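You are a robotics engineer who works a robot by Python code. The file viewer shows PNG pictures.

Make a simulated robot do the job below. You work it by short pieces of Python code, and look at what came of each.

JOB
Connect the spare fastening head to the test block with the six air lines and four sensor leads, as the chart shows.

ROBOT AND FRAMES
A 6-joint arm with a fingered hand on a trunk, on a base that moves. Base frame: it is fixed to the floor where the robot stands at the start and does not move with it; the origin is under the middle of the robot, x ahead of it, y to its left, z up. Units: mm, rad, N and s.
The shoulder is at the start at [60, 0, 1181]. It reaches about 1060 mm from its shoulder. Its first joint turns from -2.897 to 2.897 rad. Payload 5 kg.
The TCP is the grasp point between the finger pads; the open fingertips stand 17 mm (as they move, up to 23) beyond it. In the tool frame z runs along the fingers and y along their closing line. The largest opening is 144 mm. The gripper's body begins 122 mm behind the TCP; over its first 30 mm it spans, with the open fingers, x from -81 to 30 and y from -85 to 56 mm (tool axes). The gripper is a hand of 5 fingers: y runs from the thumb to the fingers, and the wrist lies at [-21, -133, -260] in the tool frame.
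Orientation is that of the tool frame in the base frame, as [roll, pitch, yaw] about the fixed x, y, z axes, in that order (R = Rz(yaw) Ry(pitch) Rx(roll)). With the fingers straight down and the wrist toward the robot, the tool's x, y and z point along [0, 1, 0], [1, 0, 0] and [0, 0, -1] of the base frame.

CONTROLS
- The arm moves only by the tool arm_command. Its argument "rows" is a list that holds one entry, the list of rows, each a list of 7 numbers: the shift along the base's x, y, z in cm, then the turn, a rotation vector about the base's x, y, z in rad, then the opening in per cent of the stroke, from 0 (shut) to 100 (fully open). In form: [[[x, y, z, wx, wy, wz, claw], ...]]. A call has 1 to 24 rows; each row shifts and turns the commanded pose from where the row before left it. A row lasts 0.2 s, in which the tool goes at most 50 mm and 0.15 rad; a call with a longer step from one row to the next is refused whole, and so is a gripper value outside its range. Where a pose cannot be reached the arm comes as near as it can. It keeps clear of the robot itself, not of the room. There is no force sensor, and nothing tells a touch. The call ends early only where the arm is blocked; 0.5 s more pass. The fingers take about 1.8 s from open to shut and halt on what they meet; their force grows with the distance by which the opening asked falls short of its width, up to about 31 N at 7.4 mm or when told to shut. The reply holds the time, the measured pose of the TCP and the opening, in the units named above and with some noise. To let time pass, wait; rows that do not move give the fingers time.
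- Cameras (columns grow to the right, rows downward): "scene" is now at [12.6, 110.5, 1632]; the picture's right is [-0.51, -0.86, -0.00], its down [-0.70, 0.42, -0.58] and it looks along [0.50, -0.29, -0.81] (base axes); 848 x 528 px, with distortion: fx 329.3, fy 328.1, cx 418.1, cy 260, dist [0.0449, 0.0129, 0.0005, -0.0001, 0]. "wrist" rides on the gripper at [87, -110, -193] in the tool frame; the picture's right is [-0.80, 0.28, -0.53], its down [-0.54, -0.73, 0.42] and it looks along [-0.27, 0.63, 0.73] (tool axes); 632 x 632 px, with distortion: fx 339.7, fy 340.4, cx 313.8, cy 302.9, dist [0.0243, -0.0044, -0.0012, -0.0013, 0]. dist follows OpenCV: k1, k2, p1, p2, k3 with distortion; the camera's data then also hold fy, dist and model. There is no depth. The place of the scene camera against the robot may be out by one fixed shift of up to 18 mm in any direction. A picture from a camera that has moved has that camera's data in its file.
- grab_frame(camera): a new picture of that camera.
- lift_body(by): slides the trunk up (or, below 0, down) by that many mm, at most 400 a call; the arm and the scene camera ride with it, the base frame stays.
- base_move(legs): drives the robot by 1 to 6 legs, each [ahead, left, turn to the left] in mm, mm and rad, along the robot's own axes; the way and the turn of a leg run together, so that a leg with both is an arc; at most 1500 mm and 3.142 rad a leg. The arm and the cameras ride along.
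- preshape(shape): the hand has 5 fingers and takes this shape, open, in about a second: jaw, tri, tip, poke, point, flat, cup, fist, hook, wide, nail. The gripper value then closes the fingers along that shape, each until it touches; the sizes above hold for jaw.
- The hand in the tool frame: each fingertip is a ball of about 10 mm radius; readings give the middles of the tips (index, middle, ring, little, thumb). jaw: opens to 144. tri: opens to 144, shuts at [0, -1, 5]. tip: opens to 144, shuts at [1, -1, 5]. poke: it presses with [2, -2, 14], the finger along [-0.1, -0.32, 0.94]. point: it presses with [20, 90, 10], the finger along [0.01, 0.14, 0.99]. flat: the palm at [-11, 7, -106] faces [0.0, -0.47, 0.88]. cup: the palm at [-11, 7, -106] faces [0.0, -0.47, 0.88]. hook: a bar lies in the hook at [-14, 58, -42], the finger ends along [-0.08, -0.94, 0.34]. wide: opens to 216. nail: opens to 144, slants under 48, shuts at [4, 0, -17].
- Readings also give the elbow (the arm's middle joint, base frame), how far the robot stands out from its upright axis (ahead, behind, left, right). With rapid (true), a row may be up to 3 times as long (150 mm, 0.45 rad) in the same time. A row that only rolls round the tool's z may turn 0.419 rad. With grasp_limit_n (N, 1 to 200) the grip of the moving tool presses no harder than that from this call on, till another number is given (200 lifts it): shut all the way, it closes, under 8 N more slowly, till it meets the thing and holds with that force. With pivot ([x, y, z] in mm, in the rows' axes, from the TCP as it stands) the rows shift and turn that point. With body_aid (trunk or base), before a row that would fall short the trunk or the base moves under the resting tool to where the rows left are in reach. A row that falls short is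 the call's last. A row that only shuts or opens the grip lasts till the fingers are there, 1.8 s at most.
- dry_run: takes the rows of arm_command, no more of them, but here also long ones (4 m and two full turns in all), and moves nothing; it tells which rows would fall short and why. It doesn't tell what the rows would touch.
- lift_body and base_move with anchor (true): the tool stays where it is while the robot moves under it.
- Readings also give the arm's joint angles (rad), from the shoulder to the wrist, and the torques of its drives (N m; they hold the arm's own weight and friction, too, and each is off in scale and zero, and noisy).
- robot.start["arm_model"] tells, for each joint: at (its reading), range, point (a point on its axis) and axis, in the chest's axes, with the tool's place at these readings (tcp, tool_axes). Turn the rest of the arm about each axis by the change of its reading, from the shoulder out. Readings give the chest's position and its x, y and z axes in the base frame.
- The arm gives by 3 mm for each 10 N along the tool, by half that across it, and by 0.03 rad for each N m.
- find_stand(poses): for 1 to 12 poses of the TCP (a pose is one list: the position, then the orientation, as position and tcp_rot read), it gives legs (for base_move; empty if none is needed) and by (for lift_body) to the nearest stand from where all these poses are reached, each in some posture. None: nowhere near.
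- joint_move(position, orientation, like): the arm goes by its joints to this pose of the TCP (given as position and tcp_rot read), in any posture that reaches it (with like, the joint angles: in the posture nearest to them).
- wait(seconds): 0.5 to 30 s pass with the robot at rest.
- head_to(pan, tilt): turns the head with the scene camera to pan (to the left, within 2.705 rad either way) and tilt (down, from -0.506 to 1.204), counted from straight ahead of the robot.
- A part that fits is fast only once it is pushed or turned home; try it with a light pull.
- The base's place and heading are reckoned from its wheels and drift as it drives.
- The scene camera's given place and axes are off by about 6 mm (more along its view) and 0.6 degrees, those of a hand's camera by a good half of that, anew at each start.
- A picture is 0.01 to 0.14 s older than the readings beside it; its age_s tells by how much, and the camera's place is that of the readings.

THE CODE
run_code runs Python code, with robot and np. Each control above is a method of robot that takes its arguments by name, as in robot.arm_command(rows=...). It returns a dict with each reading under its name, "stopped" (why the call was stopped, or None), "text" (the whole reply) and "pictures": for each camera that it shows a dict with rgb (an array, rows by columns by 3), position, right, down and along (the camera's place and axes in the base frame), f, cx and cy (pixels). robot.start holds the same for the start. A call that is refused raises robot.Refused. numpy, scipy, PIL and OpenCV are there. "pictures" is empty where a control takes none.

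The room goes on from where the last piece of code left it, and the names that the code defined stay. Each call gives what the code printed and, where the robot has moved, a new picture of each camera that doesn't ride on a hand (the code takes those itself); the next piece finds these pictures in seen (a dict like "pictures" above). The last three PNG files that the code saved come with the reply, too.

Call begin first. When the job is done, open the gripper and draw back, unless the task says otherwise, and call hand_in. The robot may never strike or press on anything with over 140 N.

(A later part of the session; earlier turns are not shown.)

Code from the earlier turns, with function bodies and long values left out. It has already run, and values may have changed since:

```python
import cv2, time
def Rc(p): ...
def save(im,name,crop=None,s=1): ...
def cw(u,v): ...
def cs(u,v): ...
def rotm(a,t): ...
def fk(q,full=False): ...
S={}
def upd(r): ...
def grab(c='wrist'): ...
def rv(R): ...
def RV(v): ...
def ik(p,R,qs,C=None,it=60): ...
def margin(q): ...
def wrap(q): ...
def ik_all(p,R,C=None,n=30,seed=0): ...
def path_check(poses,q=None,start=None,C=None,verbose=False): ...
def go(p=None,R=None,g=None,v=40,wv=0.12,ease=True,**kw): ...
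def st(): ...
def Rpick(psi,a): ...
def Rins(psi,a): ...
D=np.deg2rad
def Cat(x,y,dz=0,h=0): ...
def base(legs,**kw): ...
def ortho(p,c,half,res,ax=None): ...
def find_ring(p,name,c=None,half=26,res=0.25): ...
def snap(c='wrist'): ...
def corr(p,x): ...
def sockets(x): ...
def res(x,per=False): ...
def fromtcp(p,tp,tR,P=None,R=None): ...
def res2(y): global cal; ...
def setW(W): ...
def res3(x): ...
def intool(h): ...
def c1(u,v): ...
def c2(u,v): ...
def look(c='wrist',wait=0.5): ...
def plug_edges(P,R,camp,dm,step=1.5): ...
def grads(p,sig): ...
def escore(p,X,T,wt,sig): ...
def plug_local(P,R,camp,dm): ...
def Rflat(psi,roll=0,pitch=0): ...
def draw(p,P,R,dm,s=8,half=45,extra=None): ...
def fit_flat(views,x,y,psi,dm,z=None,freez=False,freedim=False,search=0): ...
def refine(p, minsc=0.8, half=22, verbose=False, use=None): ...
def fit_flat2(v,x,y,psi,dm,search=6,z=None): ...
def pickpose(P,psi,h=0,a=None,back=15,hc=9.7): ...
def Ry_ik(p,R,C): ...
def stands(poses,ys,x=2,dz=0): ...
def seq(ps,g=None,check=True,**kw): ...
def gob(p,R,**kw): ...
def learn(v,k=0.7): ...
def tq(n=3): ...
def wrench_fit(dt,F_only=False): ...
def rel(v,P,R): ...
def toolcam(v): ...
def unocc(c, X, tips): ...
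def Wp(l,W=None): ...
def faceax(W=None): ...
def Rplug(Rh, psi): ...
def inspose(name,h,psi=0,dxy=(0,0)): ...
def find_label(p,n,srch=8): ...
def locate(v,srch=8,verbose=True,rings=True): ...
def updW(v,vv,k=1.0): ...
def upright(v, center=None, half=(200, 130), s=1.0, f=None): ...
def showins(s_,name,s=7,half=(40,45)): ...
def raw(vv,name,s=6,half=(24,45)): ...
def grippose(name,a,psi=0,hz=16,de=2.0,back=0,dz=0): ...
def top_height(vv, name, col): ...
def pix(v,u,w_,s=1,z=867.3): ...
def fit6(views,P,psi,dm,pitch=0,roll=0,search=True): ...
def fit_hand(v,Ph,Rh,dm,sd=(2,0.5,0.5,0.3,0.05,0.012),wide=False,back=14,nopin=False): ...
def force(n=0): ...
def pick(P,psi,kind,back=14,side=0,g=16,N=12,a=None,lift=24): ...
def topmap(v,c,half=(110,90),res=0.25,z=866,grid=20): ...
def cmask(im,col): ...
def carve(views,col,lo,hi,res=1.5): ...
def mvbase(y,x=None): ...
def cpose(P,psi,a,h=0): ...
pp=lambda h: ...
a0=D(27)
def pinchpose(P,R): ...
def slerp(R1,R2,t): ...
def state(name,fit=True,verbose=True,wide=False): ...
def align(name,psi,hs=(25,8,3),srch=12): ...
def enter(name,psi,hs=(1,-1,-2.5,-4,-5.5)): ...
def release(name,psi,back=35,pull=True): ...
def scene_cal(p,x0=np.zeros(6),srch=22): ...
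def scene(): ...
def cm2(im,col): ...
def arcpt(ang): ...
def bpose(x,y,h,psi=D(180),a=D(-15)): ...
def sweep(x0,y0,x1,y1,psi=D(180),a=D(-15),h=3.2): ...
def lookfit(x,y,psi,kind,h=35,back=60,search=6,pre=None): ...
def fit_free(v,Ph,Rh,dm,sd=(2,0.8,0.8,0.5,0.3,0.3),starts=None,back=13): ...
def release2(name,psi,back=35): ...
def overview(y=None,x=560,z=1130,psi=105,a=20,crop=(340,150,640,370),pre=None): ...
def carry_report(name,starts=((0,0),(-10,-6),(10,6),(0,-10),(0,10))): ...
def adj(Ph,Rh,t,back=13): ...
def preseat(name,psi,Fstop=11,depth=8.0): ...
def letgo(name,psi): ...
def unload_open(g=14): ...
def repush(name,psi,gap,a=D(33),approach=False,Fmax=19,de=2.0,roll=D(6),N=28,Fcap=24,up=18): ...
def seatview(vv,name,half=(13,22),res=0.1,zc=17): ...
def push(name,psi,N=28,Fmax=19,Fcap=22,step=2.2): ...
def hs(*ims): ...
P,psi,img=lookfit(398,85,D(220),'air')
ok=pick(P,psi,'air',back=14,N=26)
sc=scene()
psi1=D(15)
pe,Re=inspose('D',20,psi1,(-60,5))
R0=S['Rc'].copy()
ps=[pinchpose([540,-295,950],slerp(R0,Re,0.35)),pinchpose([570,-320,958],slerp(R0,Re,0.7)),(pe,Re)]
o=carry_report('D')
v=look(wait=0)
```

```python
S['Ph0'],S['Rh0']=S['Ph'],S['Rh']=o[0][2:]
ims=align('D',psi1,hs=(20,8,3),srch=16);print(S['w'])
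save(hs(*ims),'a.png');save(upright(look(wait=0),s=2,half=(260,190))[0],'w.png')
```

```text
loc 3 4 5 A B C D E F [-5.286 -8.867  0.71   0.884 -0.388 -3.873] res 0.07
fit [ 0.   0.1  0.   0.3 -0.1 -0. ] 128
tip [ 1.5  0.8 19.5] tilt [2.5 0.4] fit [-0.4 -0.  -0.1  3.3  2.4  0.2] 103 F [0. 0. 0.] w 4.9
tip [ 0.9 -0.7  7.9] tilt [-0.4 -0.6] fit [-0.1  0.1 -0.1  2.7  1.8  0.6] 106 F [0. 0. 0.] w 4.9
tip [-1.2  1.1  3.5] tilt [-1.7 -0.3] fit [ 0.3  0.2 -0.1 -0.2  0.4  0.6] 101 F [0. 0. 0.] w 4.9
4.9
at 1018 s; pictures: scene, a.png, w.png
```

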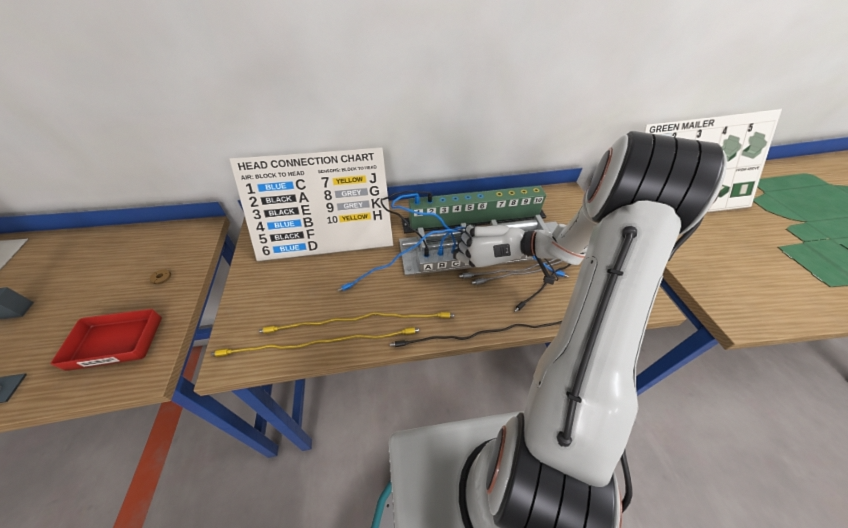

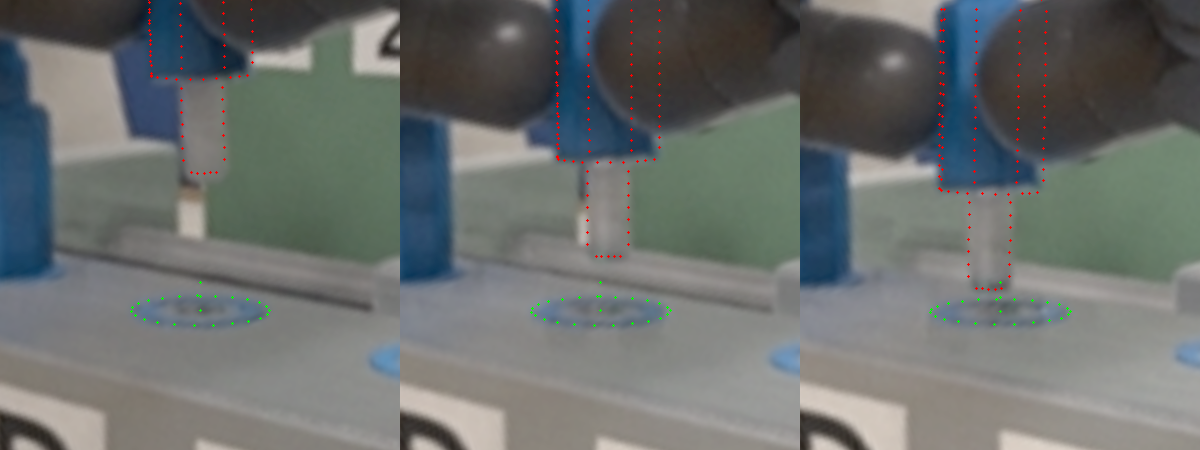

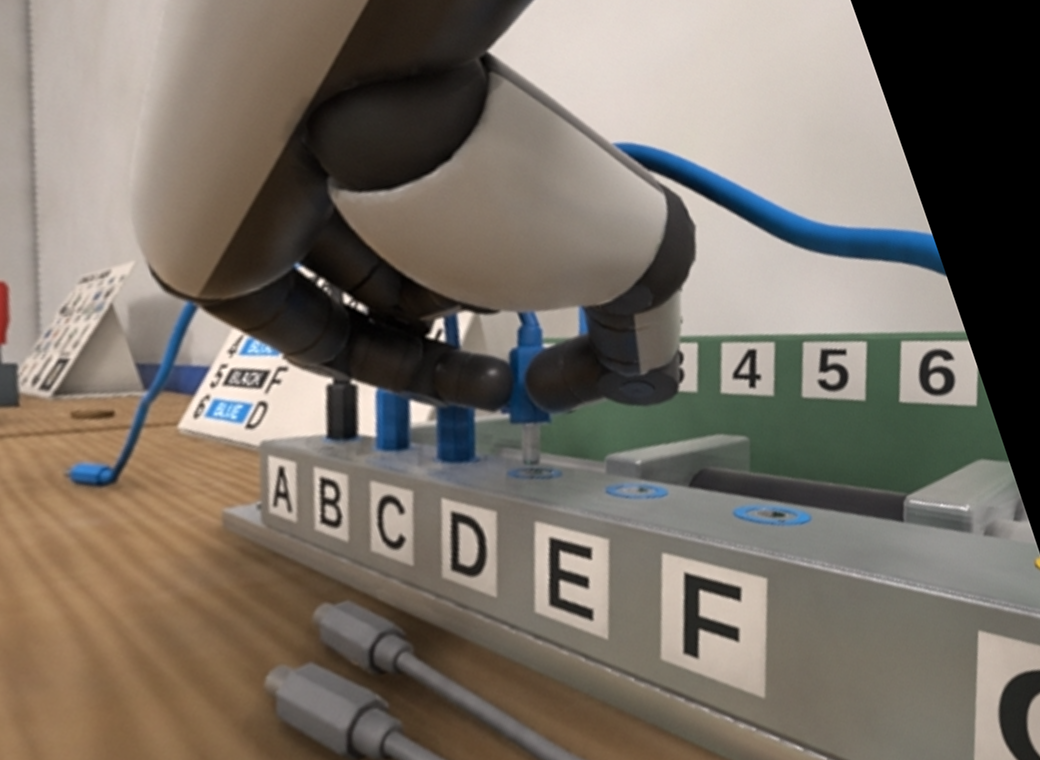

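```python
ims=enter('D',psi1)
save(hs(*ims),'a.png')
```

```text
1 [0. 0.] tip [-0.2 -0.4  1.4] tilt [ 0.1 -0.1] F [-0.  -0.2  0.4] w 3.5
-1 [0. 0.] tip [-0.1 -0.5 -0.6] tilt [ 0.1 -0.1] F [-0.6 -0.5  0.5] w 3.4
-2.5 [0. 0.] tip [ 0.1 -0.2 -2. ] tilt [ 0. -0.] F [0.6 1.2 1.2] w 3.5
-4 [0. 0.] tip [-0.5  0.  -3.8] tilt [ 0.1 -0.1] F [-0.1 -0.3  1.6] w 3.8
-5.5 [0. 0.] tip [-0.4 -0.4 -4.3] tilt [ 0.1 -0.1] F [0.5 0.4 3.7] w 3.0
at 1026 s; pictures: scene, a.png
```

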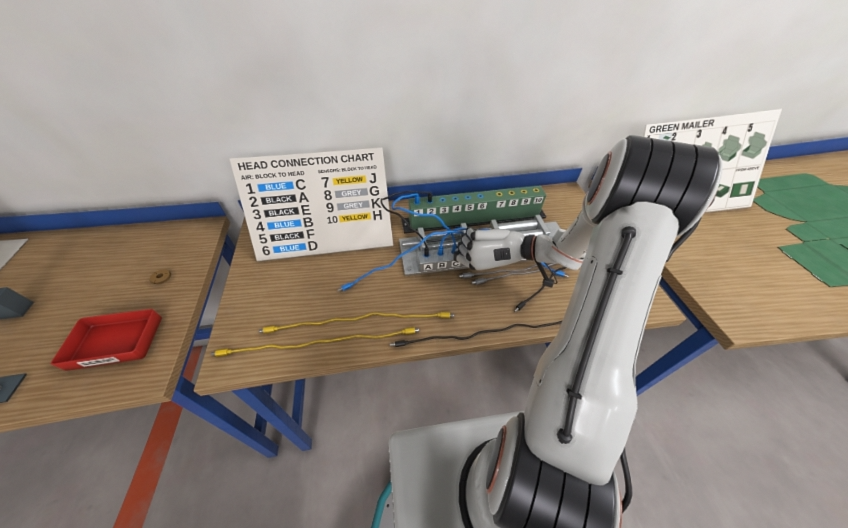

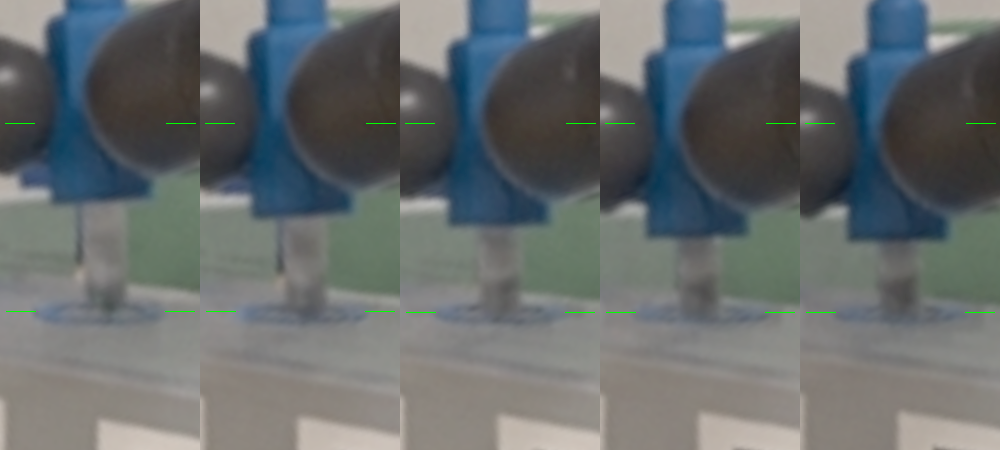

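```python
ims=preseat('D',psi1)
save(hs(*ims),'a.png');print(S['last']['v']['tips'][[0,4]])
```

```text
-7.3 [0. 0.] tip [-0.4 -0.4 -5.6] tilt [ 0.1 -0.1] F [-0.6 -1.4  5.8] w 3.1
-9.1 [0. 0.] tip [-0.5 -0.7 -7.5] tilt [ 0.1 -0.1] F [ 0.1 -0.1  5.4] w 3.1
-10.9 [0. 0.] tip [-0.3 -0.7 -7.8] tilt [ 0.1 -0.1] F [-1.4 -0.5  9.8] w 3.4
-12.7 [0. 0.] tip [-0.5 -0.7 -8.3] tilt [ 0.1 -0.2] F [-1.1 -1.1 11.6] w 3.4
[[  5.   11.2 -14.6]
 [  2.6 -15.4 -16.5]]
at 1029 s; pictures: scene, a.png
```

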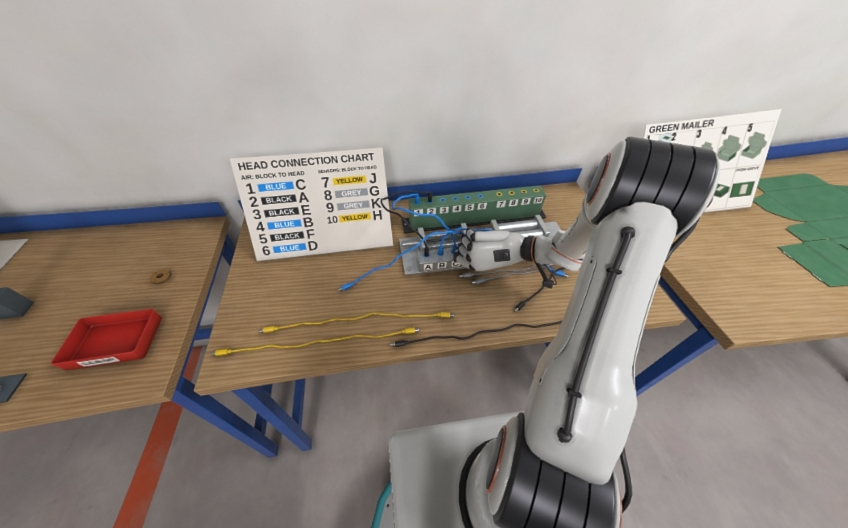

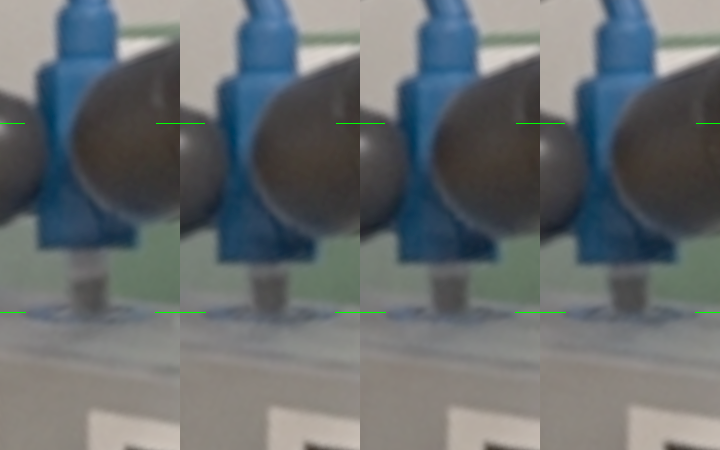

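```python
i0=letgo('D',psi1)
ims=repush('D',psi1,6.3)
save(hs(*(i0+ims)[:10]),'a.png')
```

```text
-2.2 [0. 0.] [ 0.6 -0.1 -0.1] [ 0.2 -0.9  4.5] 6.3 -0.2
-4.4 [-0.4  0. ] [ 0.1  0.1 -1.2] [ 0.6 -1.   6.4] 6.3 -0.4
-6.6 [-0.4  0. ] [-0.2  0.2 -2.6] [ 0.1 -0.8  9.8] 6.3 -0.4
-8.8 [-0.4  0. ] [-0.   0.1 -3.7] [-1.  -0.1 13.2] 6.3 -0.4
-11.0 [-0.4  0. ] [-0.2  0.  -7.4] [-0.2 -0.1  9.7] 6.3 -0.4
-13.2 [-0.4  0. ] [-0.3 -0.  -7.7] [-0.6  0.3 13.7] 6.4 -0.4
-15.4 [-0.2  0. ] [-0.6 -0.2 -8.5] [-1.5  0.3 17.9] 6.7 -1.2
-17.6 [0.2 0. ] [-0.6 -0.4 -9.1] [-3.2  1.1 21.2] 6.6 -1.2
at 1045 s; pictures: scene, a.png
```

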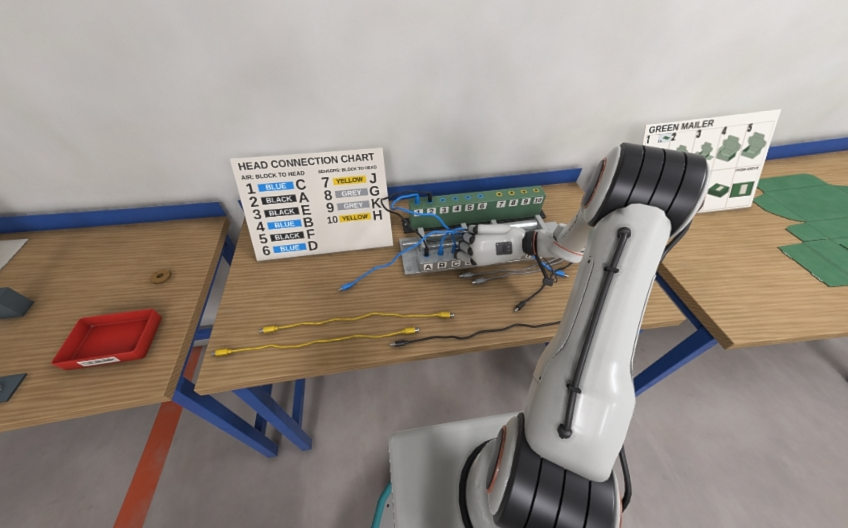

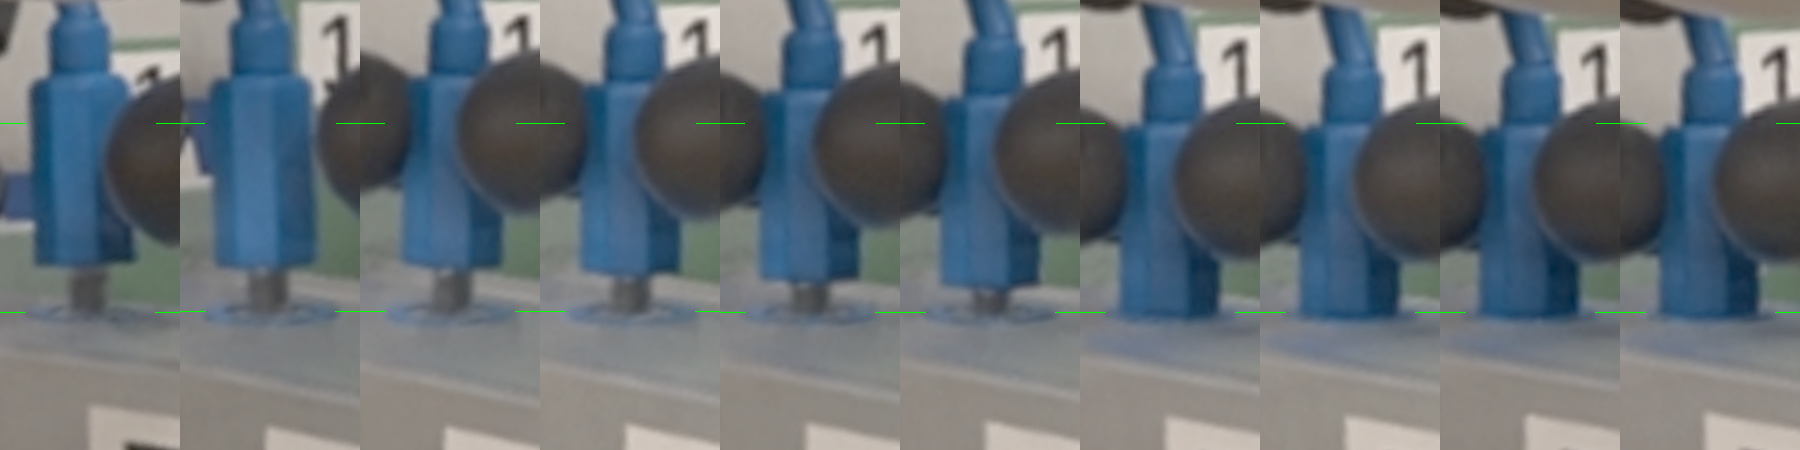

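```python
ims=release2('D',psi1,back=40)
v=look();vv=locate(v,5);updW(v,vv)
e=np.array([np.cos(psi1),np.sin(psi1),0])
seq([(S['pc']-e*60+[0,0,10],S['Rc']),(S['pc']-e*90+[0,-30,110],S['Rc'])],v=20)
v2=look()
save(hs(*[seatview(vv,n) for n in 'ABCD'],upright(v2,s=1.0,half=(260,220))[0]),'a.png')
mvbase(-420)
v,sc=overview(x=520,z=1130,crop=(200,150,620,400))
save(topmap(v,(540,-600),half=(300,200),res=0.5),'t.png')
```

```text
unload -11.6 6.9; unload -8.9 3.8; unload -7.2 -0.5; unload -6.4 -0.7; unload -5.6 -5.3;
 loc 4 5 A B C D E F [ 0.217  0.314 -0.118 -0.313  0.016  1.665] res 0.10
[3.5, -426.6, -0.002]
at 1064 s; pictures: scene, a.png, w.png, t.png
```

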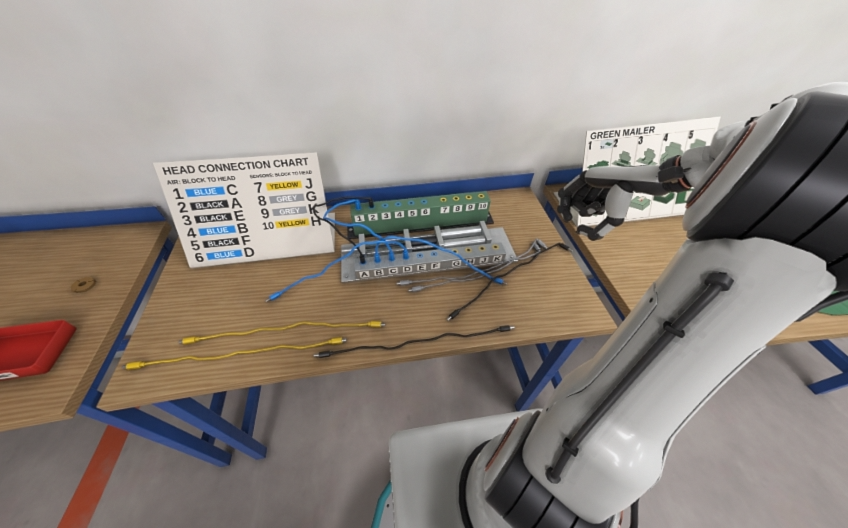

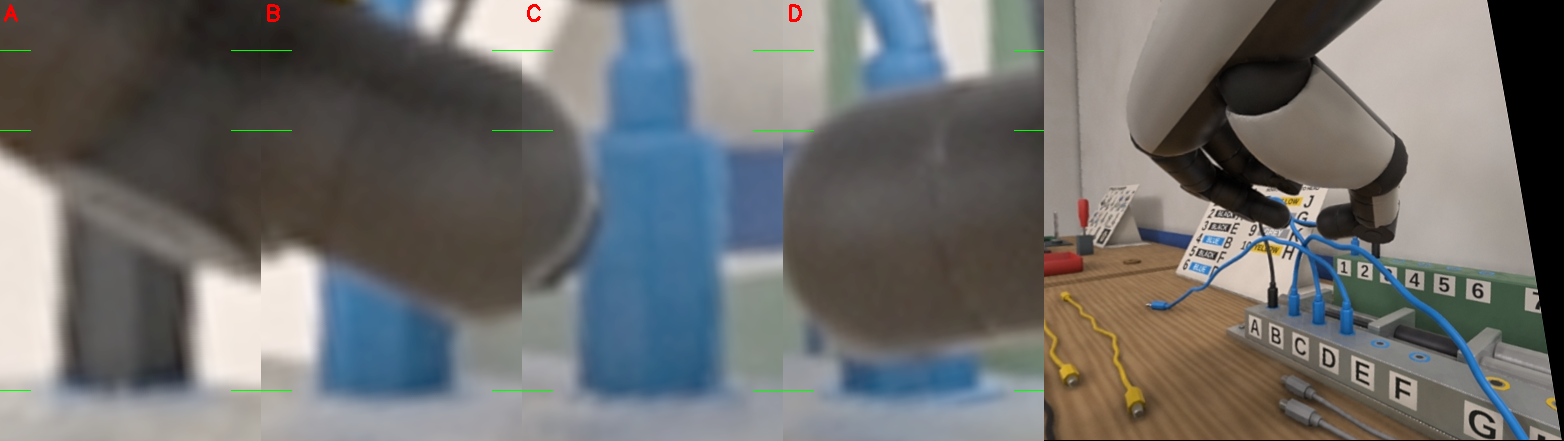

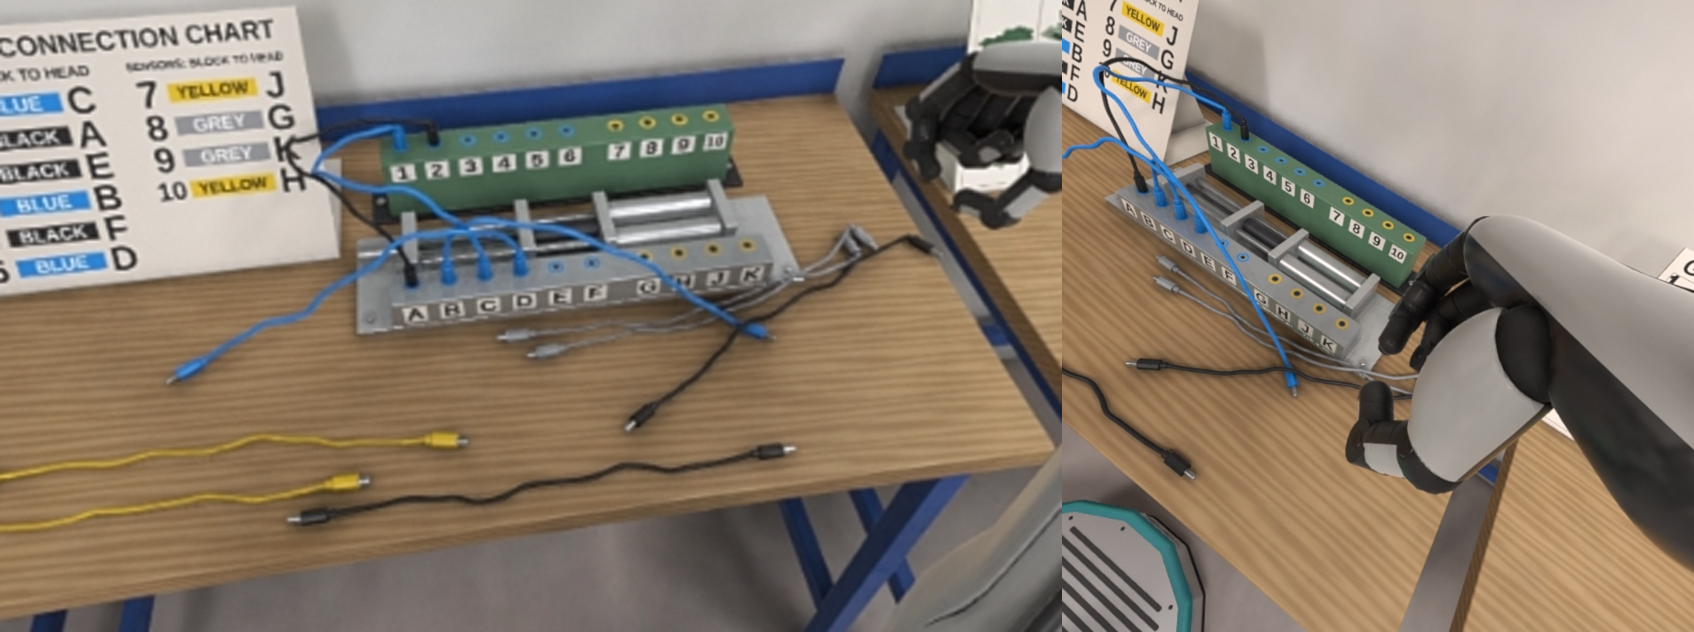

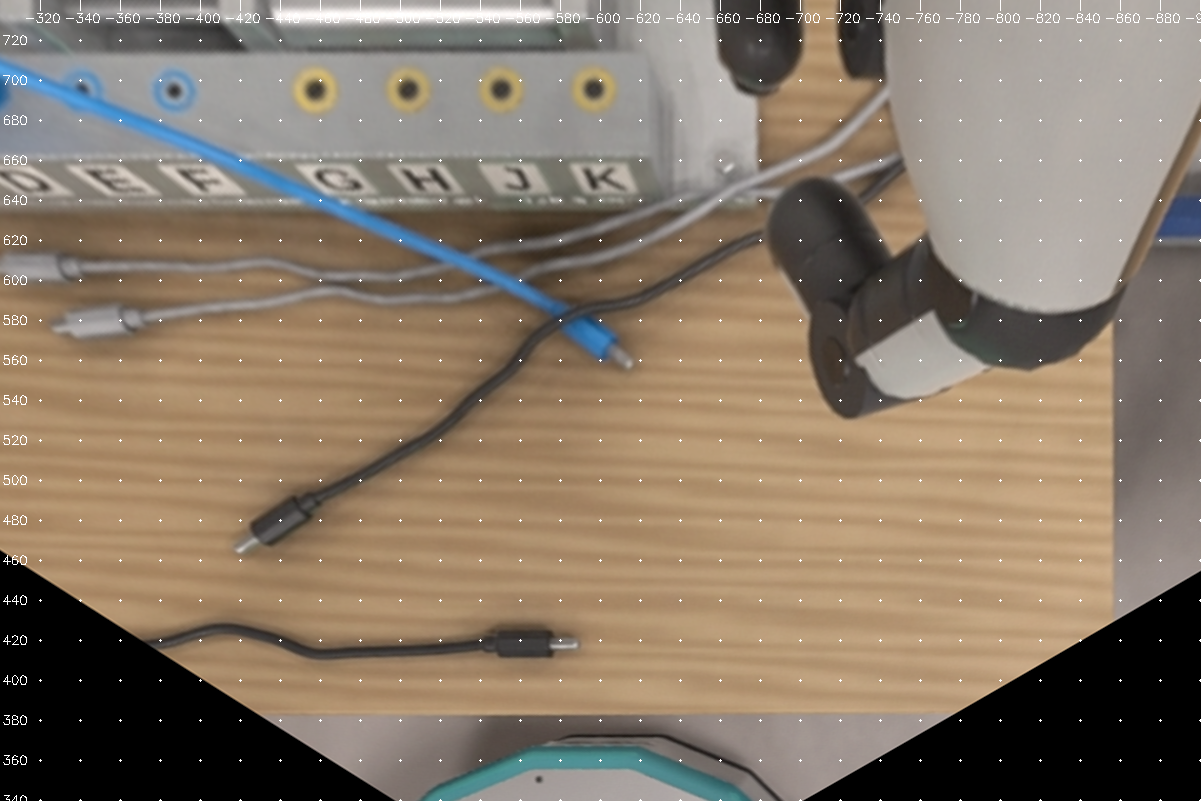

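```python
P=np.array([473,-428,867.3]);psi=D(128);psi1=D(15)
stands([pickpose(P,psi,0),pickpose(P,psi,80,back=60),pinchpose([420,-260,930],Rpick(D(120),a0)),pinchpose([540,-350,950],Rpick(D(160),D(-20))),inspose('E',0,psi1)],[-420,-350,-300,-250])
```

```text
-420 [(0.49, 111), (0.59, 122), (0.04, 80), (0.23, 63), (0.52, 117)] [ 0.296  0.68   0.     2.045 -1.084 -1.3   -0.494]
-350 [(0.61, 117), (0.73, 120), (0.08, 92), (0.27, 76), (0.6, 121)] [ 0.436  0.717  0.     1.963 -1.208 -1.371 -0.416]
-300 [(0.72, 117), (0.84, 116), (0.13, 103), (0.32, 86), (0.68, 121)] [ 0.526  0.753  0.     1.884 -1.283 -1.427 -0.354]
-250 [(0.84, 113), (0.9, 109), (0.2, 113), (0.39, 94), (0.78, 119)] [ 0.608  0.797  0.     1.789 -1.346 -1.489 -0.285]
at 1064 s; pictures: none, as the robot has not moved
```

```python
mvbase(-300)
P,psi,img=lookfit(473,-428,D(128),'air',search=10,pre=[pinchpose([500,-500,1050],Rpick(D(120),a0))])
save(img,'b.png')
ok=pick(P,psi,'air',back=14,N=26);print(ok)
```

```text
[4.1, -303.3, 0.006]
plug [ 474.057 -427.835  867.3  ] 121.8 113
 h 8 [-0.021 -0.118 -0.598] [ 0.158  0.029 -0.576]
 h 4 [-0.262  0.211 -0.602] [ 0.556 -0.046 -0.439]
 h 2 [ 0.139  0.323 -0.224] [ 0.536  0.184 -0.342]
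 h 0.7 [ 0.522 -0.549  0.388] [ 0.297 -0.647  3.644]
 shut 10.5 [  4.6  13.1 -15.9] [  3.9 -17.6 -18.8] [ 0.75   1.219 -0.017]
 table fit [-0.333 -0.59   0.002  0.215  0.009  1.617] 114 [14.136 -2.02  -7.389] [ 0.891 -0.026  0.452]
 lifted 6.4 [  5.6  12.2 -16.3] [  2.3 -16.8 -18. ] [-0.081  0.356 -0.267 12.644 -0.521  0.105] 113
True
at 1083 s; pictures: scene, b.png, a.png
```

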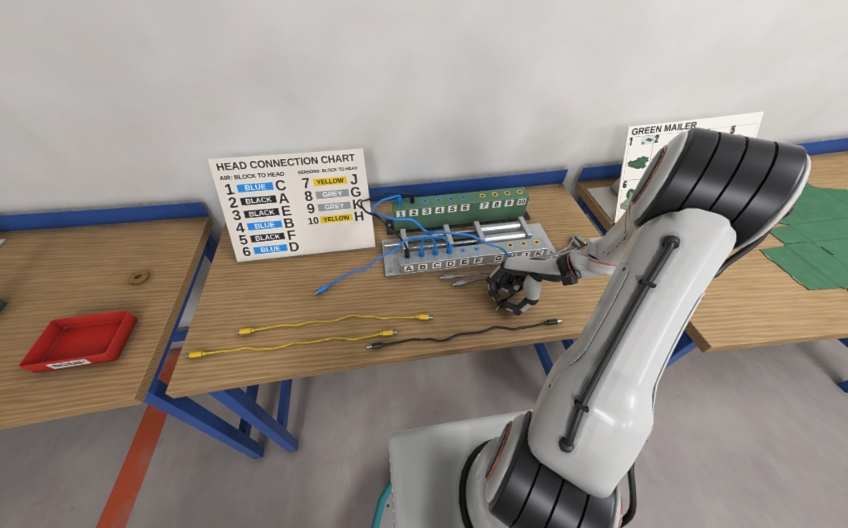

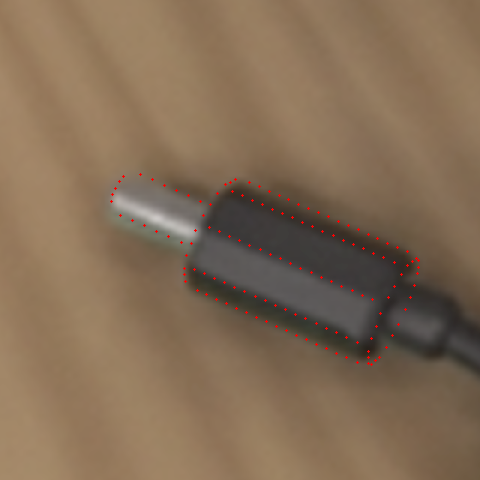

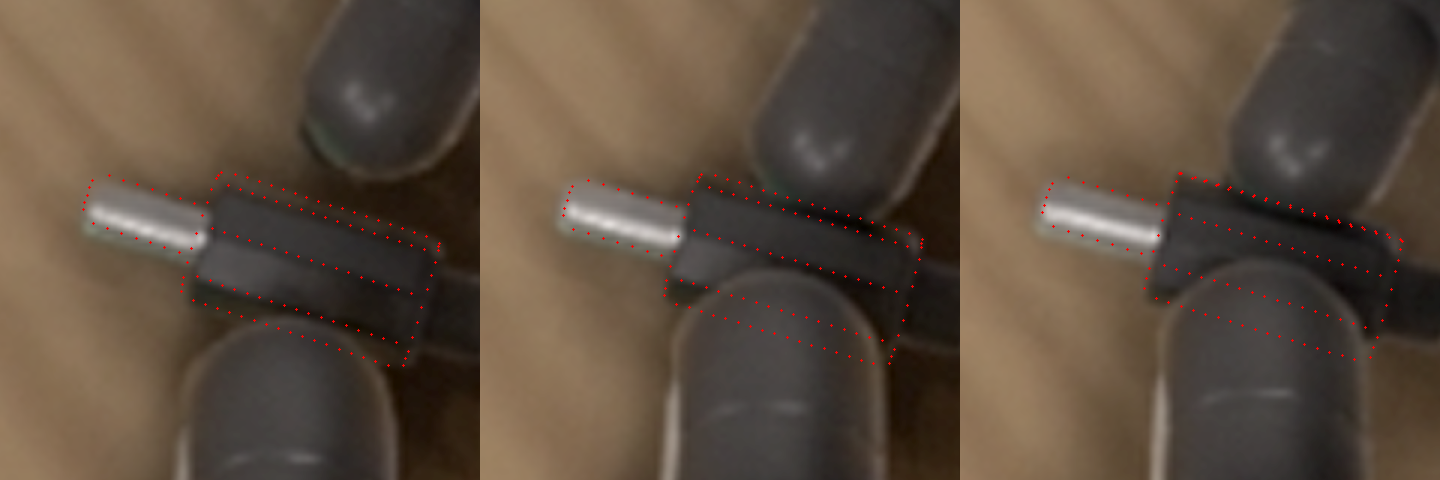

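```python
S['Ph0'],S['Rh0']=S['Ph'],S['Rh']
seq([pinchpose([450,-380,930],Rpick(D(122),a0)),pinchpose([410,-280,940],Rpick(D(122),a0))],v=12,wv=0.06);print(S['w'])
v=look();sc=scene();save(hs(v['rgb'],cv2.resize(sc['rgb'][170:380,380:680],None,fx=3,fy=3,interpolation=cv2.INTER_CUBIC)),'w.png')
```

```text
5.5
at 1089 s; pictures: scene, w.png
```

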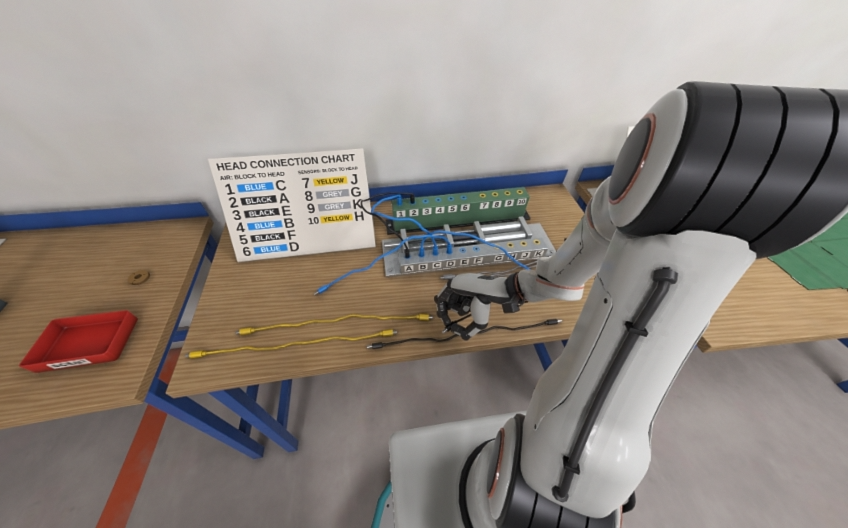

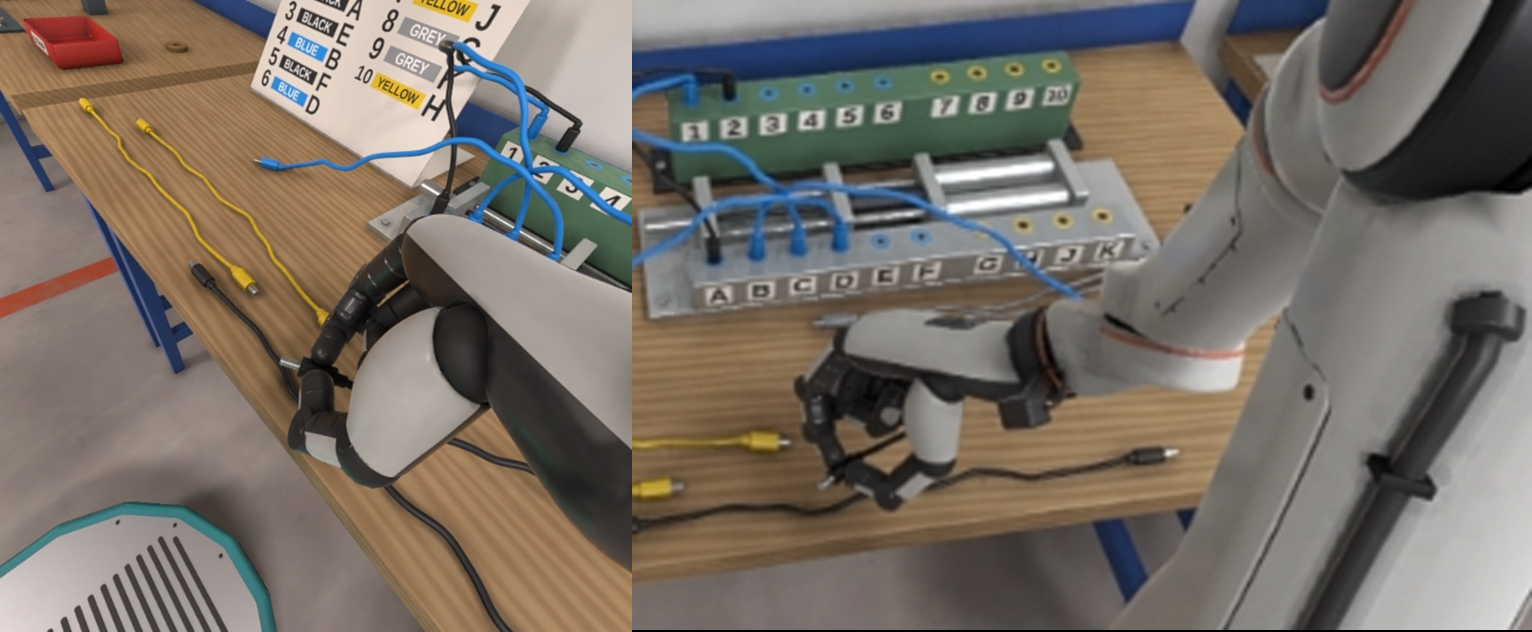

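```python
psi1=D(15);pe,Re=inspose('E',20,psi1,(-60,5));R1=Rpick(D(170),a0)
ps=[pinchpose([470,-285,945],Rpick(D(150),a0)),pinchpose([510,-300,950],slerp(R1,Re,0.15)),pinchpose([560,-335,958],slerp(R1,Re,0.6)),(pe,Re)]
print(path_check(ps))
for p in ps: seq([p],v=15,wv=0.06);print(S['w'],end=' ')
o=carry_report('E');v=look(wait=0);save(upright(v,s=2,half=(260,190))[0],'w.png')
```

```text
{'q': array([ 0.599,  0.642,  0.   ,  2.069, -1.268, -1.485, -0.373]), 'margin': np.float64(0.23), 'smin': np.float64(116.6), 'err': np.float64(0.0), 'jump': np.float64(0.14)}
4.9 4.9 4.9 4.9 4.9 [  5.3  11.  -15.7   4.5 -16.6 -17.7]
(0, 0) [  1.6  -0.2  -0.8   7.6 -10.4   5.1] 129.7
(-10, -6) [ 0.5  0.6 -0.3  4.4 -6.1  0.4] 147.6
(10, 6) [ 1.3 -1.6  1.1  0.   8.9  5.7] 94.2
(0, -10) [-0.3  0.7 -0.2  8.   0.6 -5.9] 142.1
(0, 10) [ 0.3  0.3 -0.6  7.7  0.3 -4.9] 142.5
at 1101 s; pictures: scene, a.png, w.png
```

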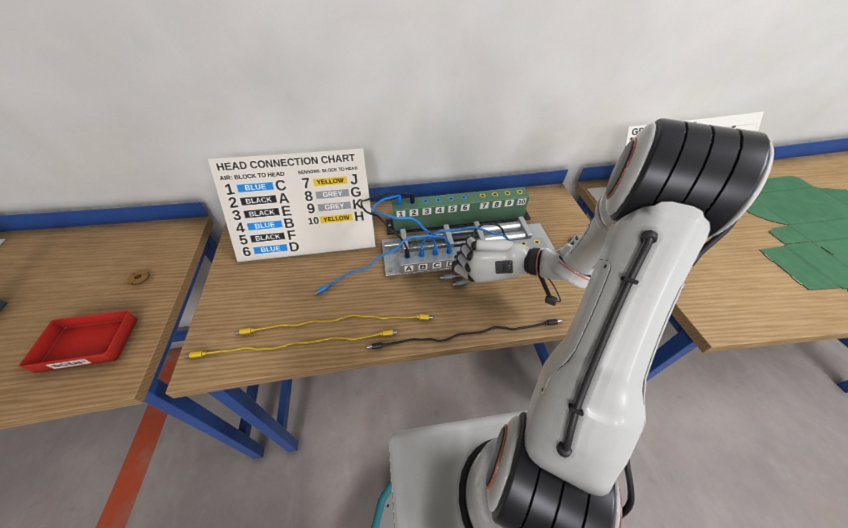

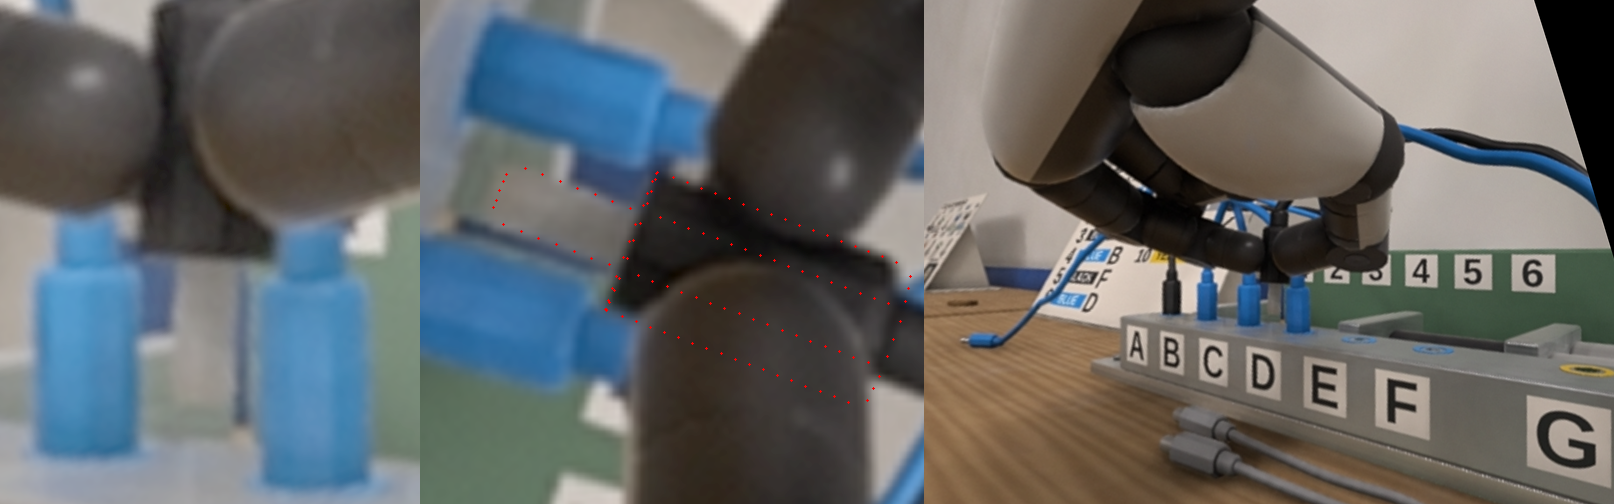

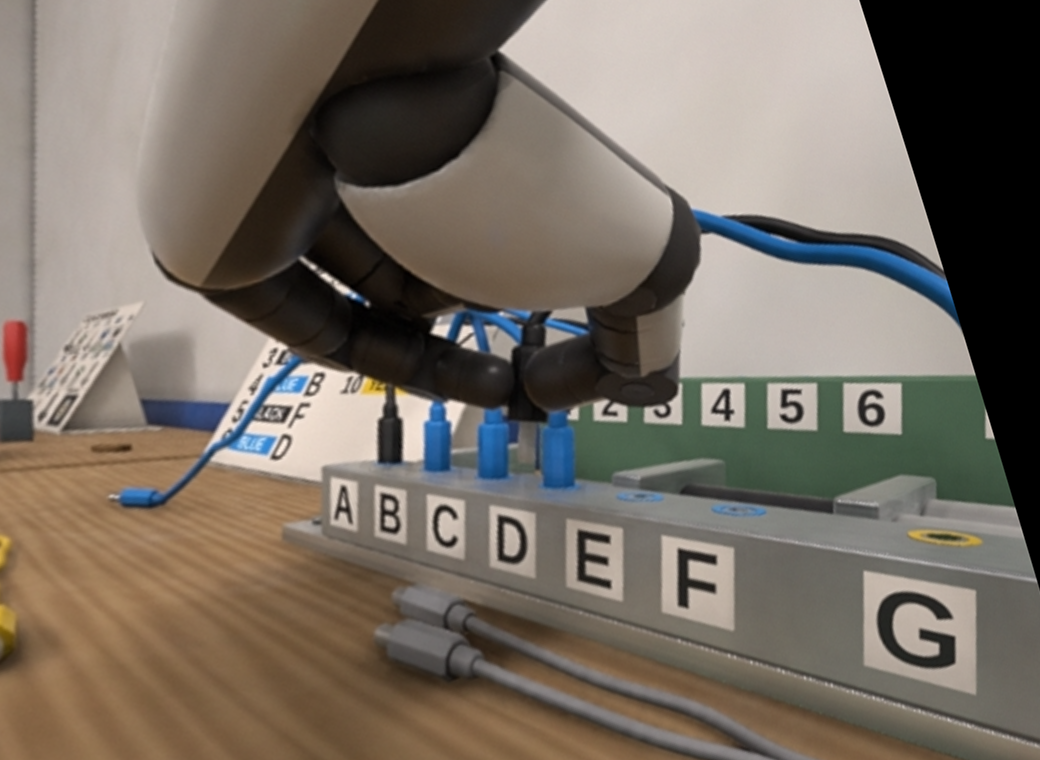

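```python
S['Ph0'],S['Rh0']=S['Ph'],S['Rh']=o[0][2:]
ims=align('E',psi1,hs=(20,8,3),srch=16);print(S['w'])
save(hs(*ims),'a.png');save(upright(look(wait=0),s=2,half=(260,190))[0],'w.png')
```

```text
loc 4 5 6 A B C D E F G [ 0.135  1.581  0.265  0.104 -1.513 -3.097] res 0.08
fit [-0.1  0.1 -0.  -0.3 -0.4 -0. ] 131
tip [-1.7 -0.7 20.4] tilt [-0.9 -0.1] fit [ 0.2 -0.  -0.1 -1.6 -1.1 -0.1] 155 F [0. 0. 0.] w 4.9
tip [ 0.3 -0.1  8.5] tilt [-0.1 -0.3] fit [ 0.   0.1 -0.1 -0.1 -1.  -0. ] 137 F [0. 0. 0.] w 4.9
tip [0.6 0.5 2.3] tilt [1.8 0.7] fit [ 1.   0.2 -0.4  8.2  0.4 -0.5] 137 F [0. 0. 0.] w 4.9
4.9
at 1108 s; pictures: scene, a.png, w.png
```

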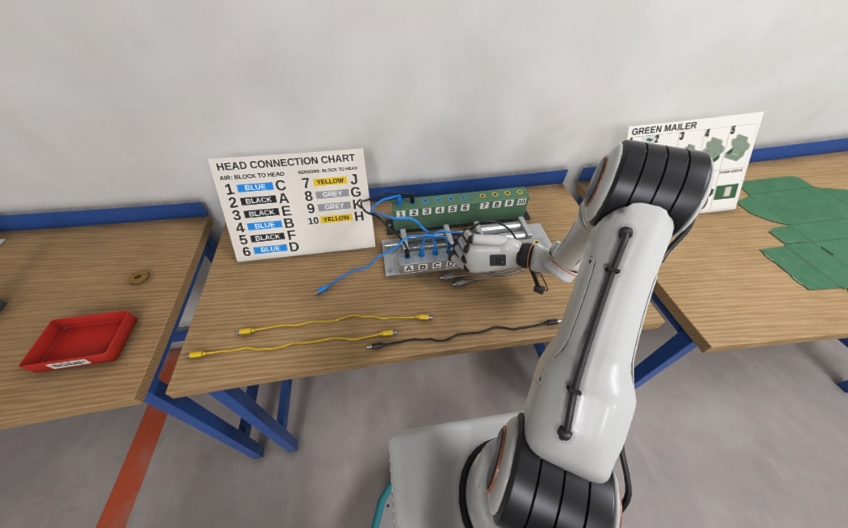

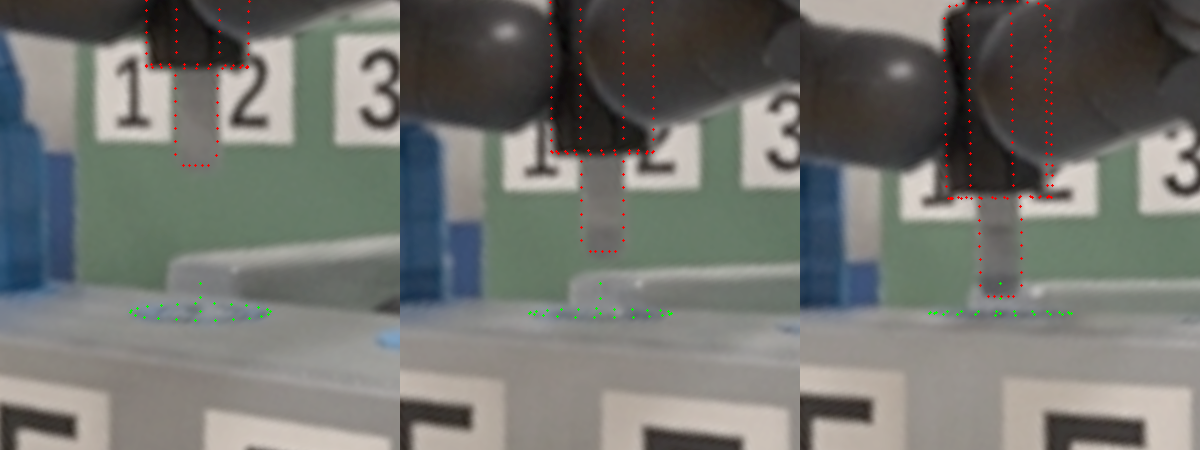

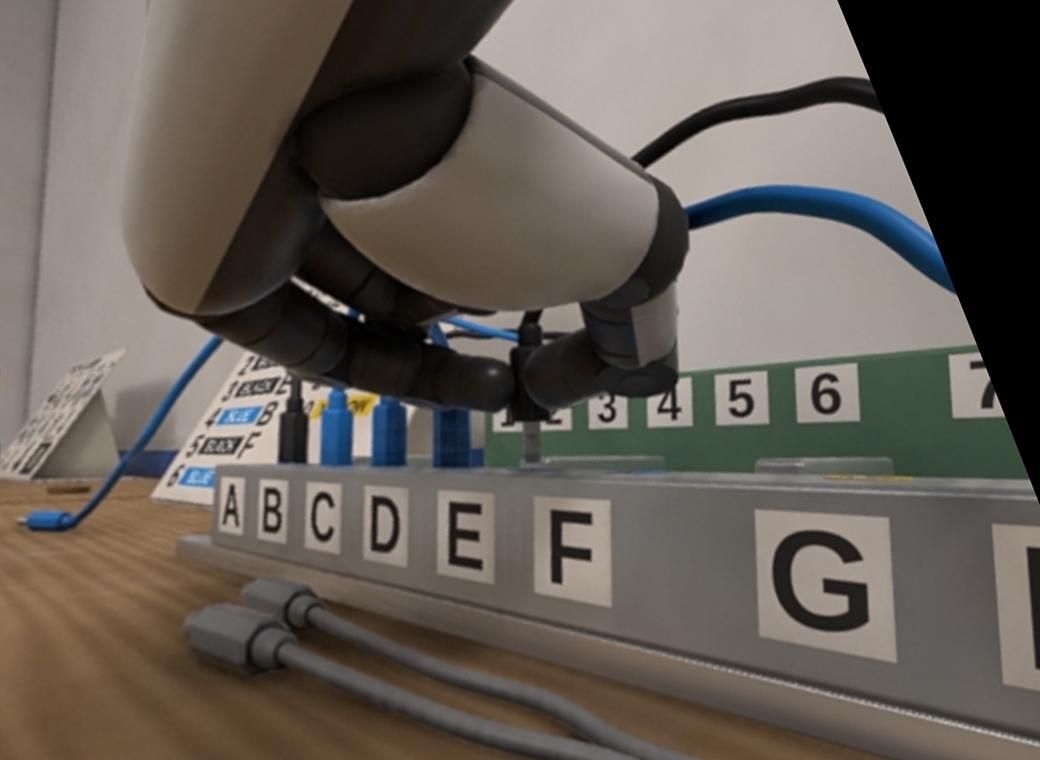

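```python
ims=enter('E',psi1);print(S['W'],look(wait=0)['position'])
save(hs(*ims),'a.png')
```

```text
1 [0. 0.] tip [ 0.5 -0.3 -0. ] tilt [ 0.1 -0.1] F [-0.9 -0.6  0.3] w 4.9
-1 [0. 0.] tip [ 0.4 -0.5 -0.8] tilt [ 0.1 -0.1] F [-0.6  0.1  1.3] w 5.0
-2.5 [0. 0.] tip [ 0.1 -0.7 -2.8] tilt [ 0.  -0.1] F [-1.1 -0.1  0.3] w 5.0
-4 [0. 0.] tip [-0.1 -0.8 -3.3] tilt [ 0.  -0.1] F [-1.3  0.   2.7] w 5.0
-5.5 [0. 0.] tip [-0.  -0.5 -6.1] tilt [-0.1  0.1] F [-0.  -1.2 -1.5] w 2.6
[ 666.019 -205.982  910.959    0.004] [ 496.7   -534.256  916.563]
at 1115 s; pictures: scene, a.png
```

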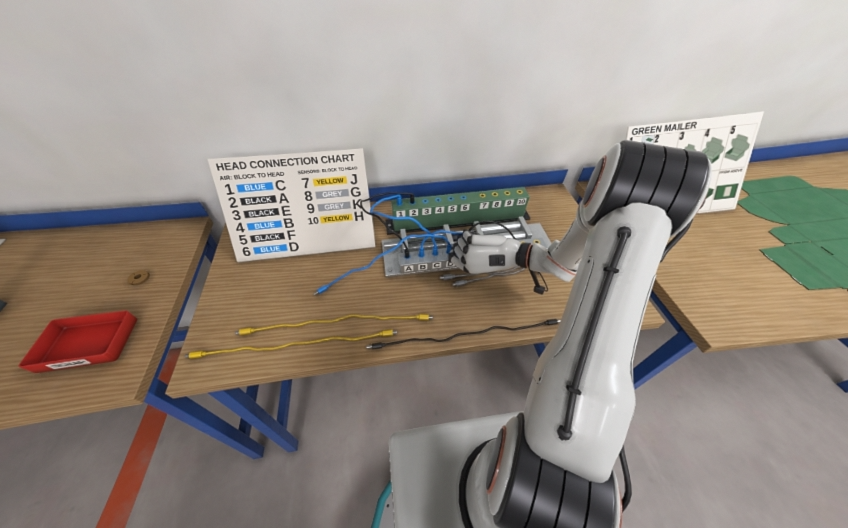

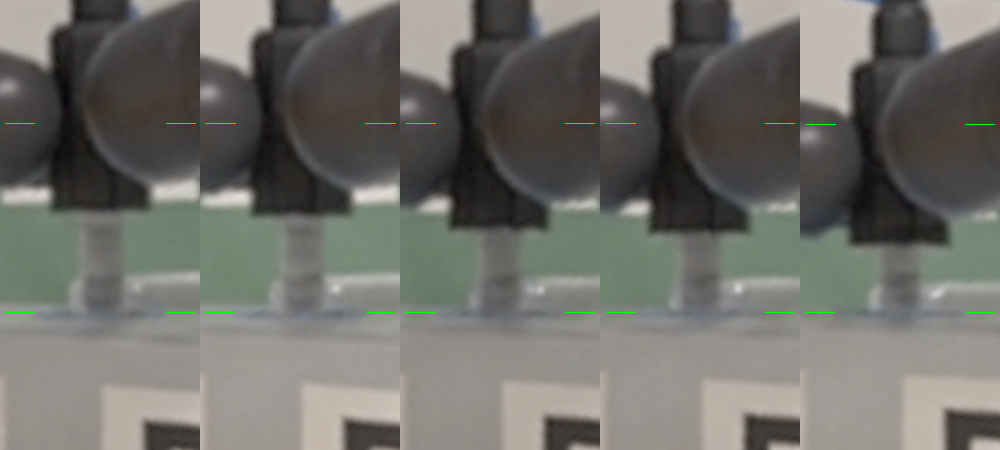

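```python
ims=preseat('E',psi1,Fstop=9,depth=10)
save(hs(*ims),'a.png');print(S['last']['v']['tips'][[0,4]])
```

```text
-7.3 [0. 0.] tip [-0.2 -0.1 -6.2] tilt [-0.1 -0.1] F [-1.4 -2.3  3.9] w 2.2
-9.1 [-0.3 -0.5] tip [-0.1 -0.1 -7.3] tilt [-0. -0.] F [-0.3 -0.1  3.8] w 1.7
-10.9 [-0.3 -0.5] tip [-0.4 -0.4 -8.5] tilt [-0.  0.] F [-0.6  1.9  7.7] w 1.7
-12.7 [-0.4 -0.1] tip [-0.5 -0.3 -8.8] tilt [ 0. -0.] F [-0.2  1.6  9.4] w 1.7
[[  6.5  10.6 -15.3]
 [  1.9 -14.8 -16.8]]
at 1119 s; pictures: scene, a.png
```

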